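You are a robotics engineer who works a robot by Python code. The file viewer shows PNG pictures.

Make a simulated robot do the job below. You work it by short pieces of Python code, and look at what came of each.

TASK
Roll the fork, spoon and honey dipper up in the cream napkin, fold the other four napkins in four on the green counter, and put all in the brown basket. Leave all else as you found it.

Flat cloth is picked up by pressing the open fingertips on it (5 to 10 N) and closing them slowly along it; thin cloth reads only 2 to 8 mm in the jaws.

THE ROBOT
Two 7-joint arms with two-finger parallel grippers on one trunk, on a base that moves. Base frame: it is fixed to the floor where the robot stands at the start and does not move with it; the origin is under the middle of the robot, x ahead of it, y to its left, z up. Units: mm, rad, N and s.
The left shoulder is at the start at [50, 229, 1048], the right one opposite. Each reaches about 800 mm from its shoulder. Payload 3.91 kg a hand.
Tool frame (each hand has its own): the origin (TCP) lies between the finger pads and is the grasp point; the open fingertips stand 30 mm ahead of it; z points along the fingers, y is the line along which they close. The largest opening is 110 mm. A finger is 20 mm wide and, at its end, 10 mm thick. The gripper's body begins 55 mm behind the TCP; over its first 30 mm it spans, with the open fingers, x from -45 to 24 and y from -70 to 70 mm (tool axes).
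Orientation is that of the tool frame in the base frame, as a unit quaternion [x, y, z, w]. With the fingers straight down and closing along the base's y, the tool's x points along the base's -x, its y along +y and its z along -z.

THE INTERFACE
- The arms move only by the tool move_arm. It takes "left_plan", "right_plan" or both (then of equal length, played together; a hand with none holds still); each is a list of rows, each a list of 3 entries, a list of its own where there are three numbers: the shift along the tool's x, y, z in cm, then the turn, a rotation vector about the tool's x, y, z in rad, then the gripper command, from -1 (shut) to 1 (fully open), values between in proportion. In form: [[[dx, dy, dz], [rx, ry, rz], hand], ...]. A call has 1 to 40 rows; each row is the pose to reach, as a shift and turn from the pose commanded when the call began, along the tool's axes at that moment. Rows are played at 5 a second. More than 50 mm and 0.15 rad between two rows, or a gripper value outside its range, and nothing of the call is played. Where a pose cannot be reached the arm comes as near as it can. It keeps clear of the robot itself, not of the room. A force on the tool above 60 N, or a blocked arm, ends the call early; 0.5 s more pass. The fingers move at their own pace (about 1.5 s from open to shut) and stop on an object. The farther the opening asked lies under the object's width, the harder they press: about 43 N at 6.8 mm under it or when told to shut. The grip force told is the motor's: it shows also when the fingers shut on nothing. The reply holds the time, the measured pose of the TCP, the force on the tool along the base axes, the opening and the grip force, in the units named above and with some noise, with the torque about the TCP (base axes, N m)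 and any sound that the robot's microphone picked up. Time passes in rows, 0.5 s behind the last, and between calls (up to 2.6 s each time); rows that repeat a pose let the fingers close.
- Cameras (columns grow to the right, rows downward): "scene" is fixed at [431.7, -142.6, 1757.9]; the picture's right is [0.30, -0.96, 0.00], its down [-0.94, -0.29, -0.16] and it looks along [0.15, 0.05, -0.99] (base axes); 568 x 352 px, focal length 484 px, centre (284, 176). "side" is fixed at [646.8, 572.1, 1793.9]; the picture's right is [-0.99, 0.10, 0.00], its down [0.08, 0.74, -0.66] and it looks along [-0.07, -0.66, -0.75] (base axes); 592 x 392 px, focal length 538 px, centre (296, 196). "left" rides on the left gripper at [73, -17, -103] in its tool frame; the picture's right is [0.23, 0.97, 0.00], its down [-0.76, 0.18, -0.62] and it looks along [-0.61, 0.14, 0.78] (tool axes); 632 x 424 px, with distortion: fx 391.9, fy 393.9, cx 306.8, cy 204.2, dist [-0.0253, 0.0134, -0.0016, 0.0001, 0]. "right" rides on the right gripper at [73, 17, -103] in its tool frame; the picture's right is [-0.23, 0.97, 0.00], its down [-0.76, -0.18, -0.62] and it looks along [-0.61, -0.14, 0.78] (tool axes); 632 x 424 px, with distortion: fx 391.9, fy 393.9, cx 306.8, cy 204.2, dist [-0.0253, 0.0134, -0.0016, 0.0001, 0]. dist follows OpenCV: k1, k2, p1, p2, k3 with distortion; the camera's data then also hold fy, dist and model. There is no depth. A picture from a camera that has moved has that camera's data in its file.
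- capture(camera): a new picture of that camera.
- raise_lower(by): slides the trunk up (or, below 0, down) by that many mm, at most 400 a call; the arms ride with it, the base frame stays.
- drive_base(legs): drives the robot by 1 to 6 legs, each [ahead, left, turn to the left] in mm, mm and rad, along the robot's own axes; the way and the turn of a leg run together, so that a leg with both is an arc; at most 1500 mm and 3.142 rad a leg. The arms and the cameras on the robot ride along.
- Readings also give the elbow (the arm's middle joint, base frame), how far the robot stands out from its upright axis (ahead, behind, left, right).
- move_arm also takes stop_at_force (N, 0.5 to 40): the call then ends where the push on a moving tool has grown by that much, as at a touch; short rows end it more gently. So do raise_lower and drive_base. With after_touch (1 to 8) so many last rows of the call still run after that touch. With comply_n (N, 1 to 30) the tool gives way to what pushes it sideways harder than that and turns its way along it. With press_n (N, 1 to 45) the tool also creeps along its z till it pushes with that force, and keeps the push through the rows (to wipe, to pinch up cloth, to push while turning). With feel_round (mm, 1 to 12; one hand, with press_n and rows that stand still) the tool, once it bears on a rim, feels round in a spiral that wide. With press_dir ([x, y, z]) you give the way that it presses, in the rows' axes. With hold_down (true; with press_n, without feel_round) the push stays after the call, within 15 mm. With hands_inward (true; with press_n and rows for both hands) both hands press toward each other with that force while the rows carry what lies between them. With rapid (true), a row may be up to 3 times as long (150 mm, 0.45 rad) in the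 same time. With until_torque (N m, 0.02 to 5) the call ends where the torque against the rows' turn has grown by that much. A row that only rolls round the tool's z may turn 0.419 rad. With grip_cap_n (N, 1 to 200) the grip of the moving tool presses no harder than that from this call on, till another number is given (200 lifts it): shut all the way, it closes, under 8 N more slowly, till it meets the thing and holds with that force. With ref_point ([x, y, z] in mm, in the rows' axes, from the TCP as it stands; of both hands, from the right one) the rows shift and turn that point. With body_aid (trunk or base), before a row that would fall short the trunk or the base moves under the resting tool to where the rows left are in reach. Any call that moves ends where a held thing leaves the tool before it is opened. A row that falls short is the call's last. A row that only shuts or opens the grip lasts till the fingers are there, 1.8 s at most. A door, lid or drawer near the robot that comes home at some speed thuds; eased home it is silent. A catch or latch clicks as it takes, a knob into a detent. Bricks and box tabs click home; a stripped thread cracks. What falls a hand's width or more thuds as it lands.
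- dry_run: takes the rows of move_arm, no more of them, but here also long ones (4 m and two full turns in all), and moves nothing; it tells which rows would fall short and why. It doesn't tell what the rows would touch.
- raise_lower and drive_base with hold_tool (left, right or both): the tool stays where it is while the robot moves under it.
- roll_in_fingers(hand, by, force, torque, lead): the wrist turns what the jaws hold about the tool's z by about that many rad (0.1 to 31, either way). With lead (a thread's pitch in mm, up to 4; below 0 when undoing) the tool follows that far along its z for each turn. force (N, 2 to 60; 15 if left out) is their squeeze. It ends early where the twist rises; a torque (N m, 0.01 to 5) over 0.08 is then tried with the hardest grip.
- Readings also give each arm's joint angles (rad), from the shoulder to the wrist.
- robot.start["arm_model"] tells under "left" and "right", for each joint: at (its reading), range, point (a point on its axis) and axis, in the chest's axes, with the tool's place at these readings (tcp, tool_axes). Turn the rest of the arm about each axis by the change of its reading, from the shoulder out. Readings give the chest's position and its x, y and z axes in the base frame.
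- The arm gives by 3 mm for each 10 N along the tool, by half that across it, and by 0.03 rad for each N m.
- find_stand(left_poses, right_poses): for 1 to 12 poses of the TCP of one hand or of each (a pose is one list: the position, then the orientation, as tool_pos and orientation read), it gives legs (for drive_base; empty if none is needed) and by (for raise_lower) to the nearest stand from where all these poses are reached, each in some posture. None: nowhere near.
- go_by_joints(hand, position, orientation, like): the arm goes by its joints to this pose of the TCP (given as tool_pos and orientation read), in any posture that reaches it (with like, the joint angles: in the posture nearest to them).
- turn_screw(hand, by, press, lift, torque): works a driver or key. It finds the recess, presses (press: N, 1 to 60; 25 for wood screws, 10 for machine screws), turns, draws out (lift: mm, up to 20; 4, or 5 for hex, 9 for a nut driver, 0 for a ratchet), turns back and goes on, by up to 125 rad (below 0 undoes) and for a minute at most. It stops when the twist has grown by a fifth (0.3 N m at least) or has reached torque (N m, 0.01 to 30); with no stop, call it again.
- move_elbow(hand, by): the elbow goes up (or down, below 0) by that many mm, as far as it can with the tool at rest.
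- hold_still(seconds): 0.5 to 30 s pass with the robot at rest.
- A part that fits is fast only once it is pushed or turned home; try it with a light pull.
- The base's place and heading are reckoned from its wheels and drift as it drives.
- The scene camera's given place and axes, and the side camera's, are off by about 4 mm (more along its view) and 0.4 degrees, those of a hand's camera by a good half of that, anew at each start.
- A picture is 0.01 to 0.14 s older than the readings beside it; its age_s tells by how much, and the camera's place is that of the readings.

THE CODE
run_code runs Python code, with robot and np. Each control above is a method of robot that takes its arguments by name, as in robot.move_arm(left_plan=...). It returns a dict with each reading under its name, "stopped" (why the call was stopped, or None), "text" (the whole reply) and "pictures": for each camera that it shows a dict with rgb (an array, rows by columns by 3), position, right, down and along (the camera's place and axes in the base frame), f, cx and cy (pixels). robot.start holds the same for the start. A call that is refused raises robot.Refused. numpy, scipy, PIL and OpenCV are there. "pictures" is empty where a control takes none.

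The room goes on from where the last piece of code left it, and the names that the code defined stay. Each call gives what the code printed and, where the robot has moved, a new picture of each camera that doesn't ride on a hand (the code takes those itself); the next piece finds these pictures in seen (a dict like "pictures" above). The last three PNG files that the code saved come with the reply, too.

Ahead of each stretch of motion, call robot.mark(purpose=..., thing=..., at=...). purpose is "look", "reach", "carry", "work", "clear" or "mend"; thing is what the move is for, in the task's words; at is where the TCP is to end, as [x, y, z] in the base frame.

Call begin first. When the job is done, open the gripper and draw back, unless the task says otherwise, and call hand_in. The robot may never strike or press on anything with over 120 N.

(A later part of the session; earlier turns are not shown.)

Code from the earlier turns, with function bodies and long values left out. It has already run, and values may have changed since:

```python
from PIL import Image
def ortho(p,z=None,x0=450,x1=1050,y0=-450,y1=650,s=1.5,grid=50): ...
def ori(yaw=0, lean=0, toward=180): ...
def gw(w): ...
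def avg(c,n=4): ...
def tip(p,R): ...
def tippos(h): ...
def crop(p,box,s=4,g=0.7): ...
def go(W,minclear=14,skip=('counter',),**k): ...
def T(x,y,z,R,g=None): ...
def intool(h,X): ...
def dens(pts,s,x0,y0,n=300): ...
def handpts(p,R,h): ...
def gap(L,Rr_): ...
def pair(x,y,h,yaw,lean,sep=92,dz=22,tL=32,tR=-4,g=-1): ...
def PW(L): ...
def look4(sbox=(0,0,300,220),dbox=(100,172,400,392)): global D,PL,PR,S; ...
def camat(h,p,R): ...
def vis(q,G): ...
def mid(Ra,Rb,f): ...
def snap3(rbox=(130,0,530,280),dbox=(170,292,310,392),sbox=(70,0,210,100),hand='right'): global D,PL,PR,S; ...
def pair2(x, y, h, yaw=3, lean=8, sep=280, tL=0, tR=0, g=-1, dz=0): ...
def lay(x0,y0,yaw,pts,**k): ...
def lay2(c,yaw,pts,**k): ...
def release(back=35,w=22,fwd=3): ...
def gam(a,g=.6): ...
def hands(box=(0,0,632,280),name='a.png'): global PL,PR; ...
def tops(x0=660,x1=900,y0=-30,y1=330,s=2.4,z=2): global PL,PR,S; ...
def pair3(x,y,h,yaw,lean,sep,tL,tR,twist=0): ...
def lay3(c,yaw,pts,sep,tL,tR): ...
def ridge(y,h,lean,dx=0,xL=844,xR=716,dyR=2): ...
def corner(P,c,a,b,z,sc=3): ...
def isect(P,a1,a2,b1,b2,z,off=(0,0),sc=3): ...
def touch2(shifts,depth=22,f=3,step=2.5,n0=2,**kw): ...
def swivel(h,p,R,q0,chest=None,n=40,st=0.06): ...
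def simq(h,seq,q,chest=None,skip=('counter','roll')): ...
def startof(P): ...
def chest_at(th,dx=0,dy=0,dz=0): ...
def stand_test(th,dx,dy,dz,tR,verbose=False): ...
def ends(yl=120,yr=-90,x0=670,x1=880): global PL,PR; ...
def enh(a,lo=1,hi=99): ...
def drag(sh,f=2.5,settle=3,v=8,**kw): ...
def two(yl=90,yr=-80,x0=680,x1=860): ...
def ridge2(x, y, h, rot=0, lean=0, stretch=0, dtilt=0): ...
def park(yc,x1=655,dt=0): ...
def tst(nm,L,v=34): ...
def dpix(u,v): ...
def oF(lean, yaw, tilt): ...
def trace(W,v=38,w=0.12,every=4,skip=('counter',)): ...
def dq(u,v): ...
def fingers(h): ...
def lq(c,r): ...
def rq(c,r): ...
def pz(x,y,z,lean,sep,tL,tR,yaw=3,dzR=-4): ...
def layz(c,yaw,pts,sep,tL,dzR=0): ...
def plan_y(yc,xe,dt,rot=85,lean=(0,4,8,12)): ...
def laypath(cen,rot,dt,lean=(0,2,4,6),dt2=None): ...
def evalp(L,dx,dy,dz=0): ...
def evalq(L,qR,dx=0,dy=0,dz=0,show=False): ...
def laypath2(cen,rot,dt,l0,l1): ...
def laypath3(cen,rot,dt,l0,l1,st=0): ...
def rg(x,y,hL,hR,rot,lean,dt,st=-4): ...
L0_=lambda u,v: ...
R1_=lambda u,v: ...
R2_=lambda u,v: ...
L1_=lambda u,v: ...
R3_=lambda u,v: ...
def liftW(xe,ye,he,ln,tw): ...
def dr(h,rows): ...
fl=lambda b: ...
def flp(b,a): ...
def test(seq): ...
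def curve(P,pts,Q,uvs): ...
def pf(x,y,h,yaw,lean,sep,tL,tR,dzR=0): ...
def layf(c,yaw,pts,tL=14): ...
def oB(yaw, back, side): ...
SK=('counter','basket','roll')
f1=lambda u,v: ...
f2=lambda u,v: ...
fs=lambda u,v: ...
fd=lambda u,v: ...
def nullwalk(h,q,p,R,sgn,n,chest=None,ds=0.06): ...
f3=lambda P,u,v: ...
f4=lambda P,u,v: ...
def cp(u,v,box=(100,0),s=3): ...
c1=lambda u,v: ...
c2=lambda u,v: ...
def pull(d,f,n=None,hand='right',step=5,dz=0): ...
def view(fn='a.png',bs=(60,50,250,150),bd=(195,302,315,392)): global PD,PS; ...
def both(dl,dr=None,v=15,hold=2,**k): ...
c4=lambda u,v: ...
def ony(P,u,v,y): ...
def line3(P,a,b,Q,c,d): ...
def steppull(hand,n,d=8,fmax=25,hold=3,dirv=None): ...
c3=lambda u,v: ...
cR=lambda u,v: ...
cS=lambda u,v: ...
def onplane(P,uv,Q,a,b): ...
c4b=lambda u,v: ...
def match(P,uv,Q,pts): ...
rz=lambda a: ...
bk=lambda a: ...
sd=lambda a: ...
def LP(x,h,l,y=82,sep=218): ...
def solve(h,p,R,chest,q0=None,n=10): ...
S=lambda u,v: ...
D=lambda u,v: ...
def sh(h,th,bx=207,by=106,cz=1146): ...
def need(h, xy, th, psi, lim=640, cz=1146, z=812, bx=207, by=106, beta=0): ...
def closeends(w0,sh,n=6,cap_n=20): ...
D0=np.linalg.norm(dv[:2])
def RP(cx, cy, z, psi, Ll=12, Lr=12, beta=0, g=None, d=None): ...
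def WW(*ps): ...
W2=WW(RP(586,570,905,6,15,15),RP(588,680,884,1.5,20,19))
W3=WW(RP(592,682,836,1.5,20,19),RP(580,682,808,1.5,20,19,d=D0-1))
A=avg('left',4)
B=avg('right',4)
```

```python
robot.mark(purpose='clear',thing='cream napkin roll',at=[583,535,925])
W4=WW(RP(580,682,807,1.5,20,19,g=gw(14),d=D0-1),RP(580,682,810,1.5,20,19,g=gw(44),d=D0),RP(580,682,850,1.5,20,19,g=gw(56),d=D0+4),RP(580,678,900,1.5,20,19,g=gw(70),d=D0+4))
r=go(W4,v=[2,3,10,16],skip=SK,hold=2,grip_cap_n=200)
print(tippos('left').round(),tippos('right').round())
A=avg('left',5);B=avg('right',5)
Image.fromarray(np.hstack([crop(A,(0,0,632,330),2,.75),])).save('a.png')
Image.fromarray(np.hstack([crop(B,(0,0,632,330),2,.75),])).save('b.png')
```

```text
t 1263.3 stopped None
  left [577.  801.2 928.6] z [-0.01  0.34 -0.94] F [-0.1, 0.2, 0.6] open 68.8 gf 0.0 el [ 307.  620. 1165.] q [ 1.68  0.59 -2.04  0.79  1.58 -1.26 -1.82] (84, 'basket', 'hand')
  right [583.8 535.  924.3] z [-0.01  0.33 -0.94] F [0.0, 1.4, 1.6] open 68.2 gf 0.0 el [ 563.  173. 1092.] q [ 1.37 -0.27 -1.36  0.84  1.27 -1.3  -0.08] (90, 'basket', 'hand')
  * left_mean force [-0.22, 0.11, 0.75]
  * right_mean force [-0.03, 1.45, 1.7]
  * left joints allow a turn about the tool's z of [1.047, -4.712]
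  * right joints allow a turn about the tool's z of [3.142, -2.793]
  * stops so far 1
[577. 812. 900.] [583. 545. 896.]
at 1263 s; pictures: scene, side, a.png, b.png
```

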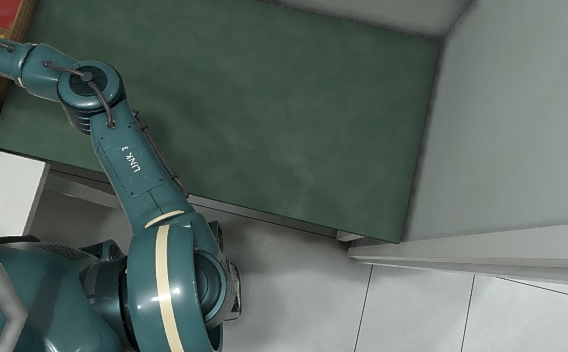

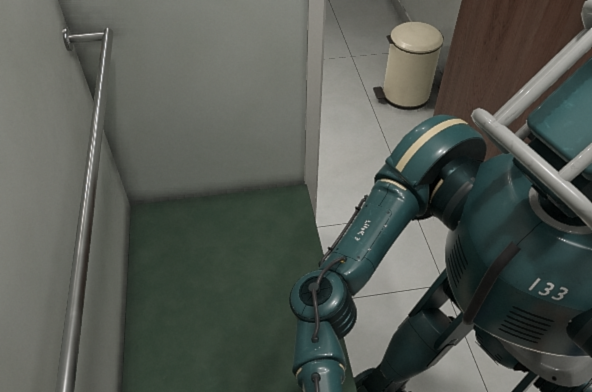

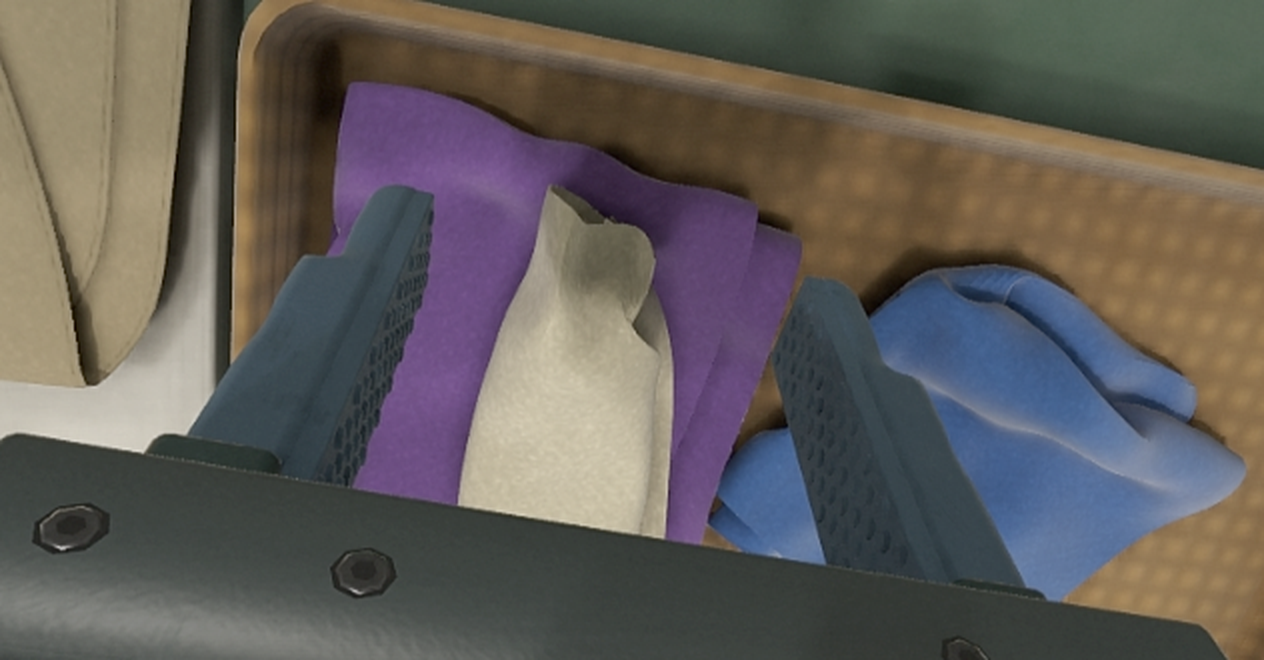

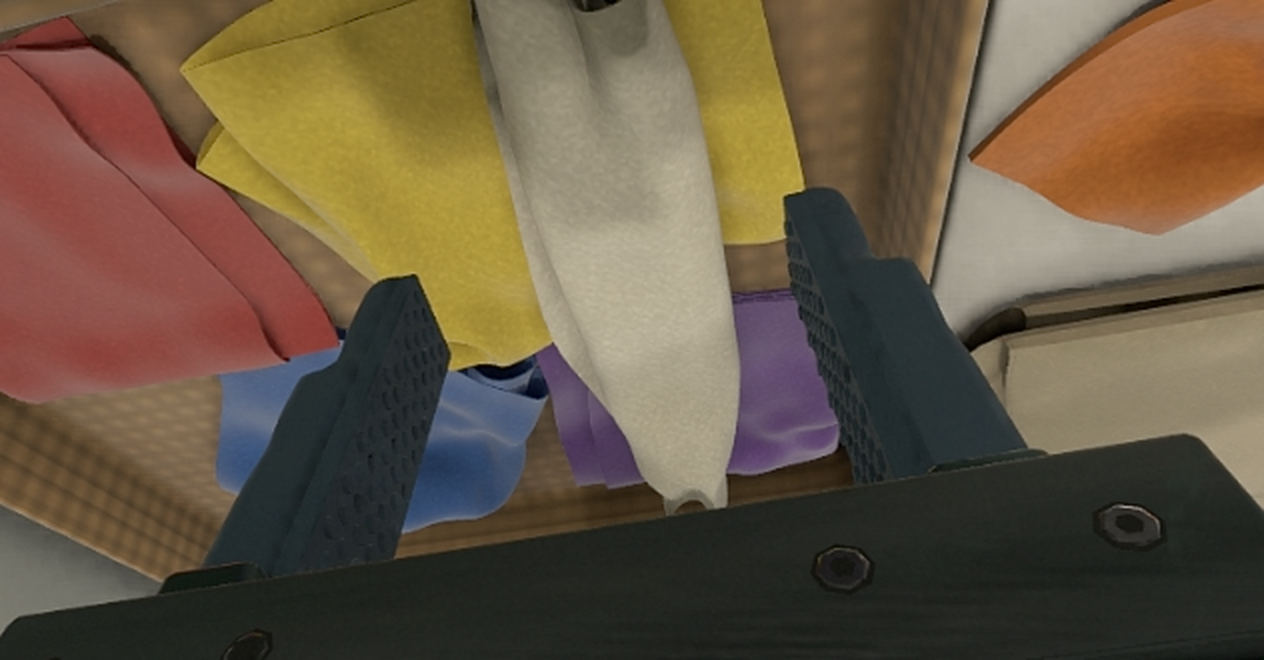

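```python
Rl_=ori(-90,26,-90);Rr_=ori(88,8,-90)
robot.mark(purpose='clear',thing='brown basket',at=tip([610,430,1000],Rr_).tolist())
W={'left':[T(600,790,950,ori(-90,23,-90),gw(90)),T(630,745,1030,Rl_,gw(110))],'right':[T(600,500,945,ori(90,14,-90),gw(90)),T(625,440,1010,Rr_,gw(110))]}
trace(W,v=22,skip=SK,every=4)
r=go(W,v=22,skip=SK,hold=1)
A=avg('left',6);B=avg('right',6)
Image.fromarray(crop(A,(0,0,632,330),2,.75)).save('a.png')
Image.fromarray(crop(B,(0,0,632,330),2,.75)).save('b.png')
Image.fromarray(np.hstack([gam(ortho(A,795,460,920,490,890,2,50)),gam(ortho(B,792,460,920,490,890,2,50))])).save('c.png')
```

```text
left 3 0 [ 1.78  0.54 -2.04  0.84  1.55 -1.34 -1.74] [ 318.  609. 1194.] (142, 'left', 'hand')
    left 7 0 [ 1.88  0.44 -2.03  0.84  1.55 -1.46 -1.7 ] [ 334.  588. 1226.] (187, 'left', 'hand')
    left 8 0 [ 1.89  0.43 -2.03  0.84  1.55 -1.48 -1.69] [ 336.  586. 1229.] (192, 'left', 'hand')
  worst (111, 'left', 'hand', 0)
    right 3 0 [ 1.47 -0.15 -1.32  1.01  1.33 -1.5   0.04] [ 593.  146. 1119.] (209, 'rail', 'fore')
    right 7 0 [ 1.56 -0.04 -1.27  1.1   1.42 -1.68  0.06] [ 613.  121. 1148.] (171, 'rail', 'fore')
    right 8 0 [ 1.57 -0.04 -1.27  1.11  1.43 -1.7   0.07] [ 614.  119. 1151.] (168, 'rail', 'fore')
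  worst (168, 'rail', 'fore', 8)
every row is in reach
gap 113.6
t 1265.6 stopped None
  left [ 630.6  731.3 1056.8] z [-0.    0.43 -0.9 ] F [-0.4, 0.3, 0.4] open 108.8 gf 0.0 el [ 337.  583. 1232.] q [ 1.9   0.42 -2.07  0.83  1.59 -1.46 -1.7 ] (192, 'left', 'hand')
  right [ 625.5  435.7 1039.9] z [-0.    0.14 -0.99] F [0.2, 0.9, 1.2] open 108.2 gf 0.0 el [ 615.  118. 1153.] q [ 1.57 -0.03 -1.28  1.1   1.44 -1.69  0.06] (167, 'rail', 'fore')
  * left joints allow a turn about the tool's z of [1.222, -4.712]
  * right joints allow a turn about the tool's z of [2.967, -2.967]
  * stops so far 1
at 1266 s; pictures: scene, side, a.png, b.png, c.png
```

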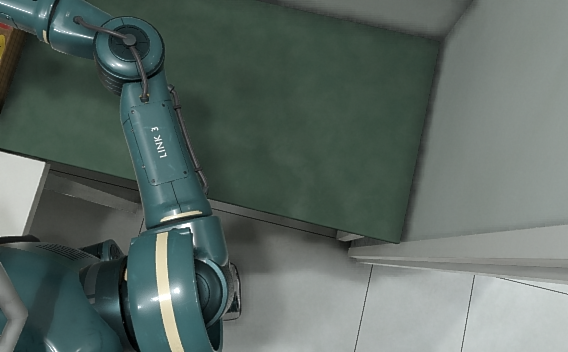

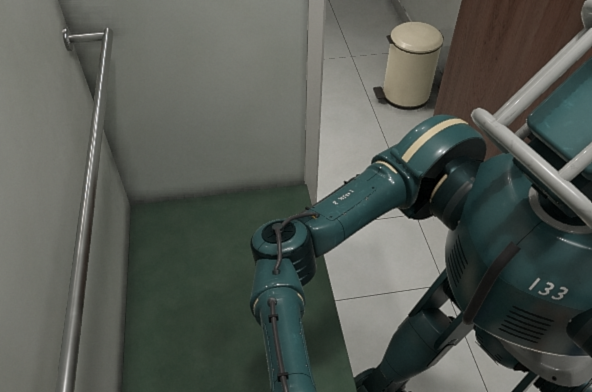

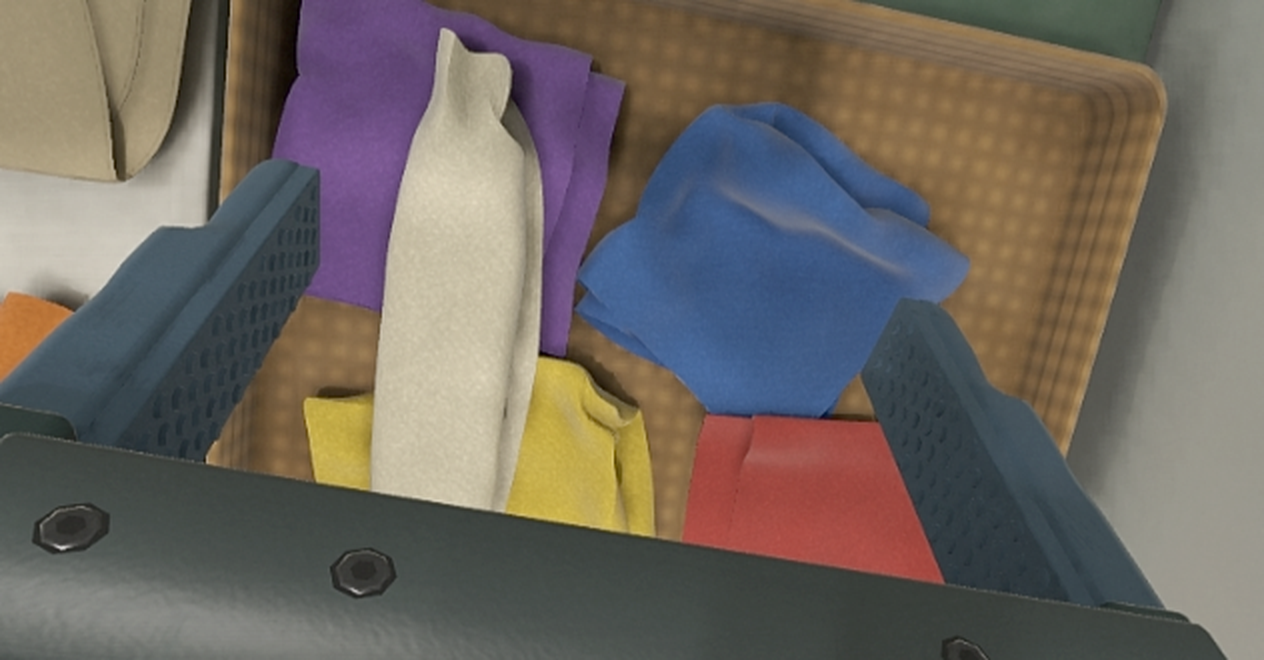

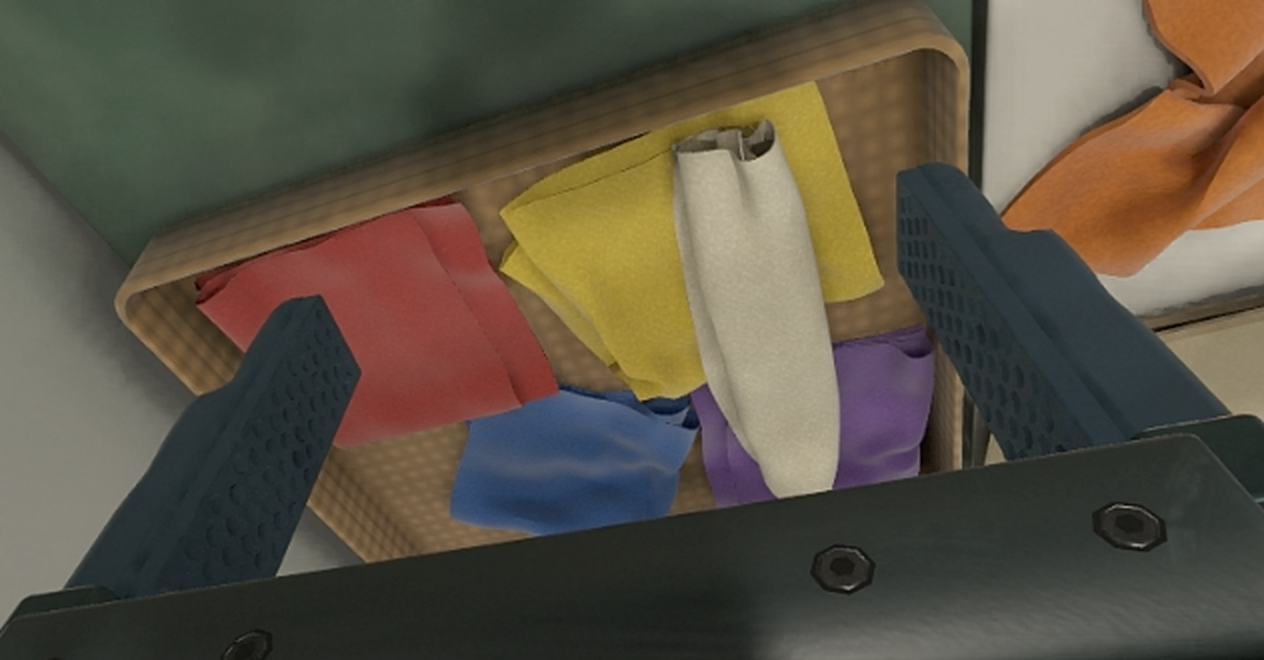

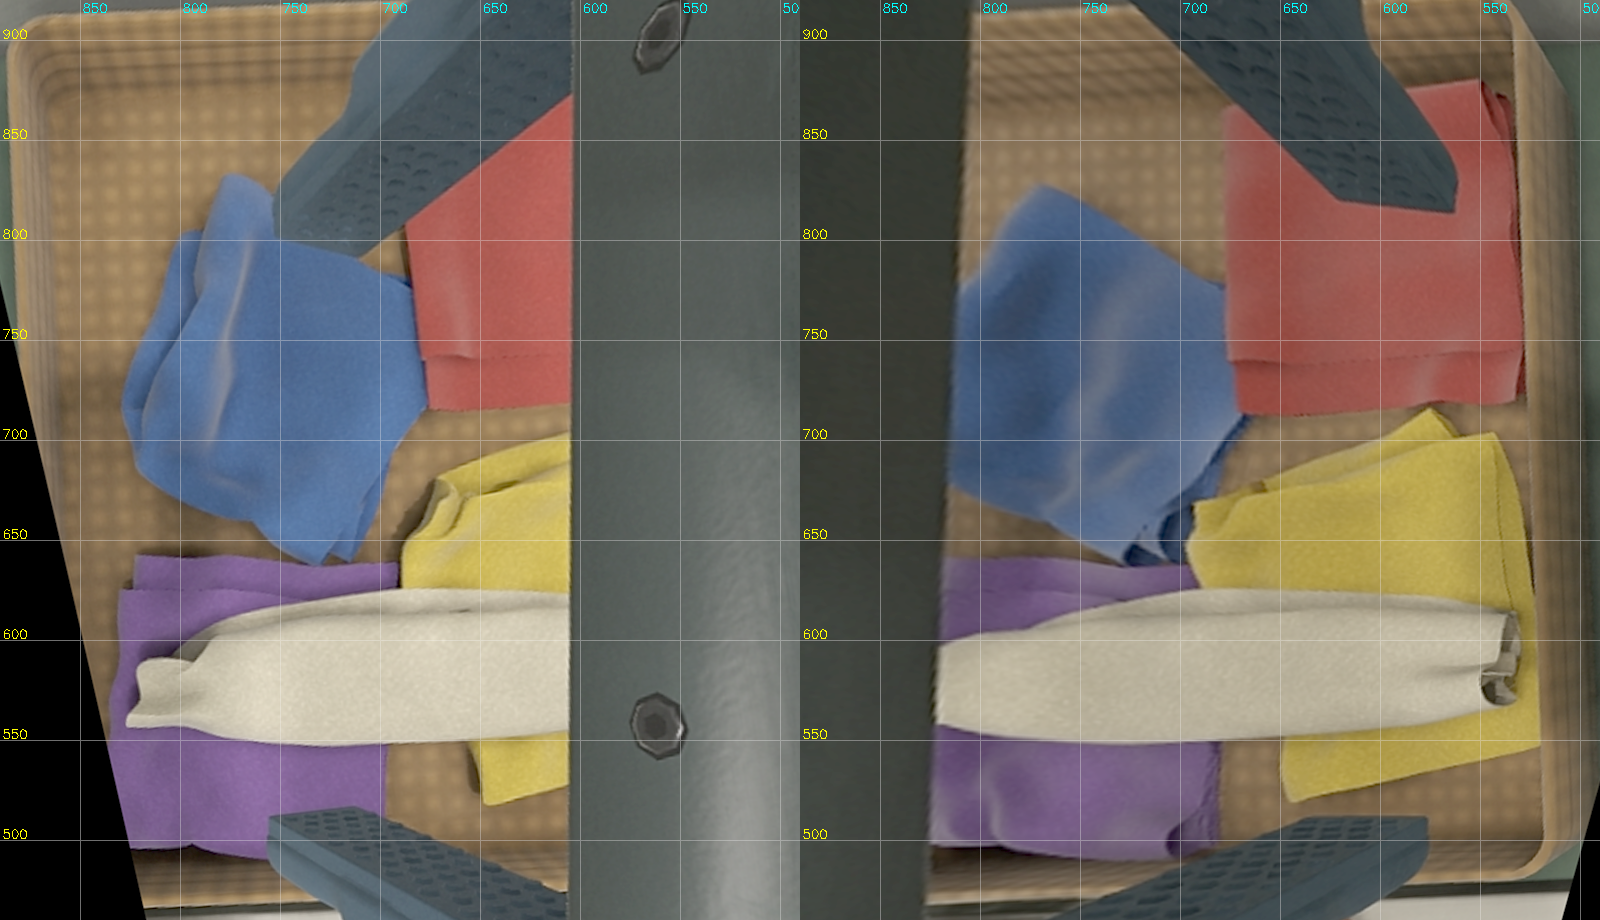

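Request:
hand_in()

```text
Handed in.
```

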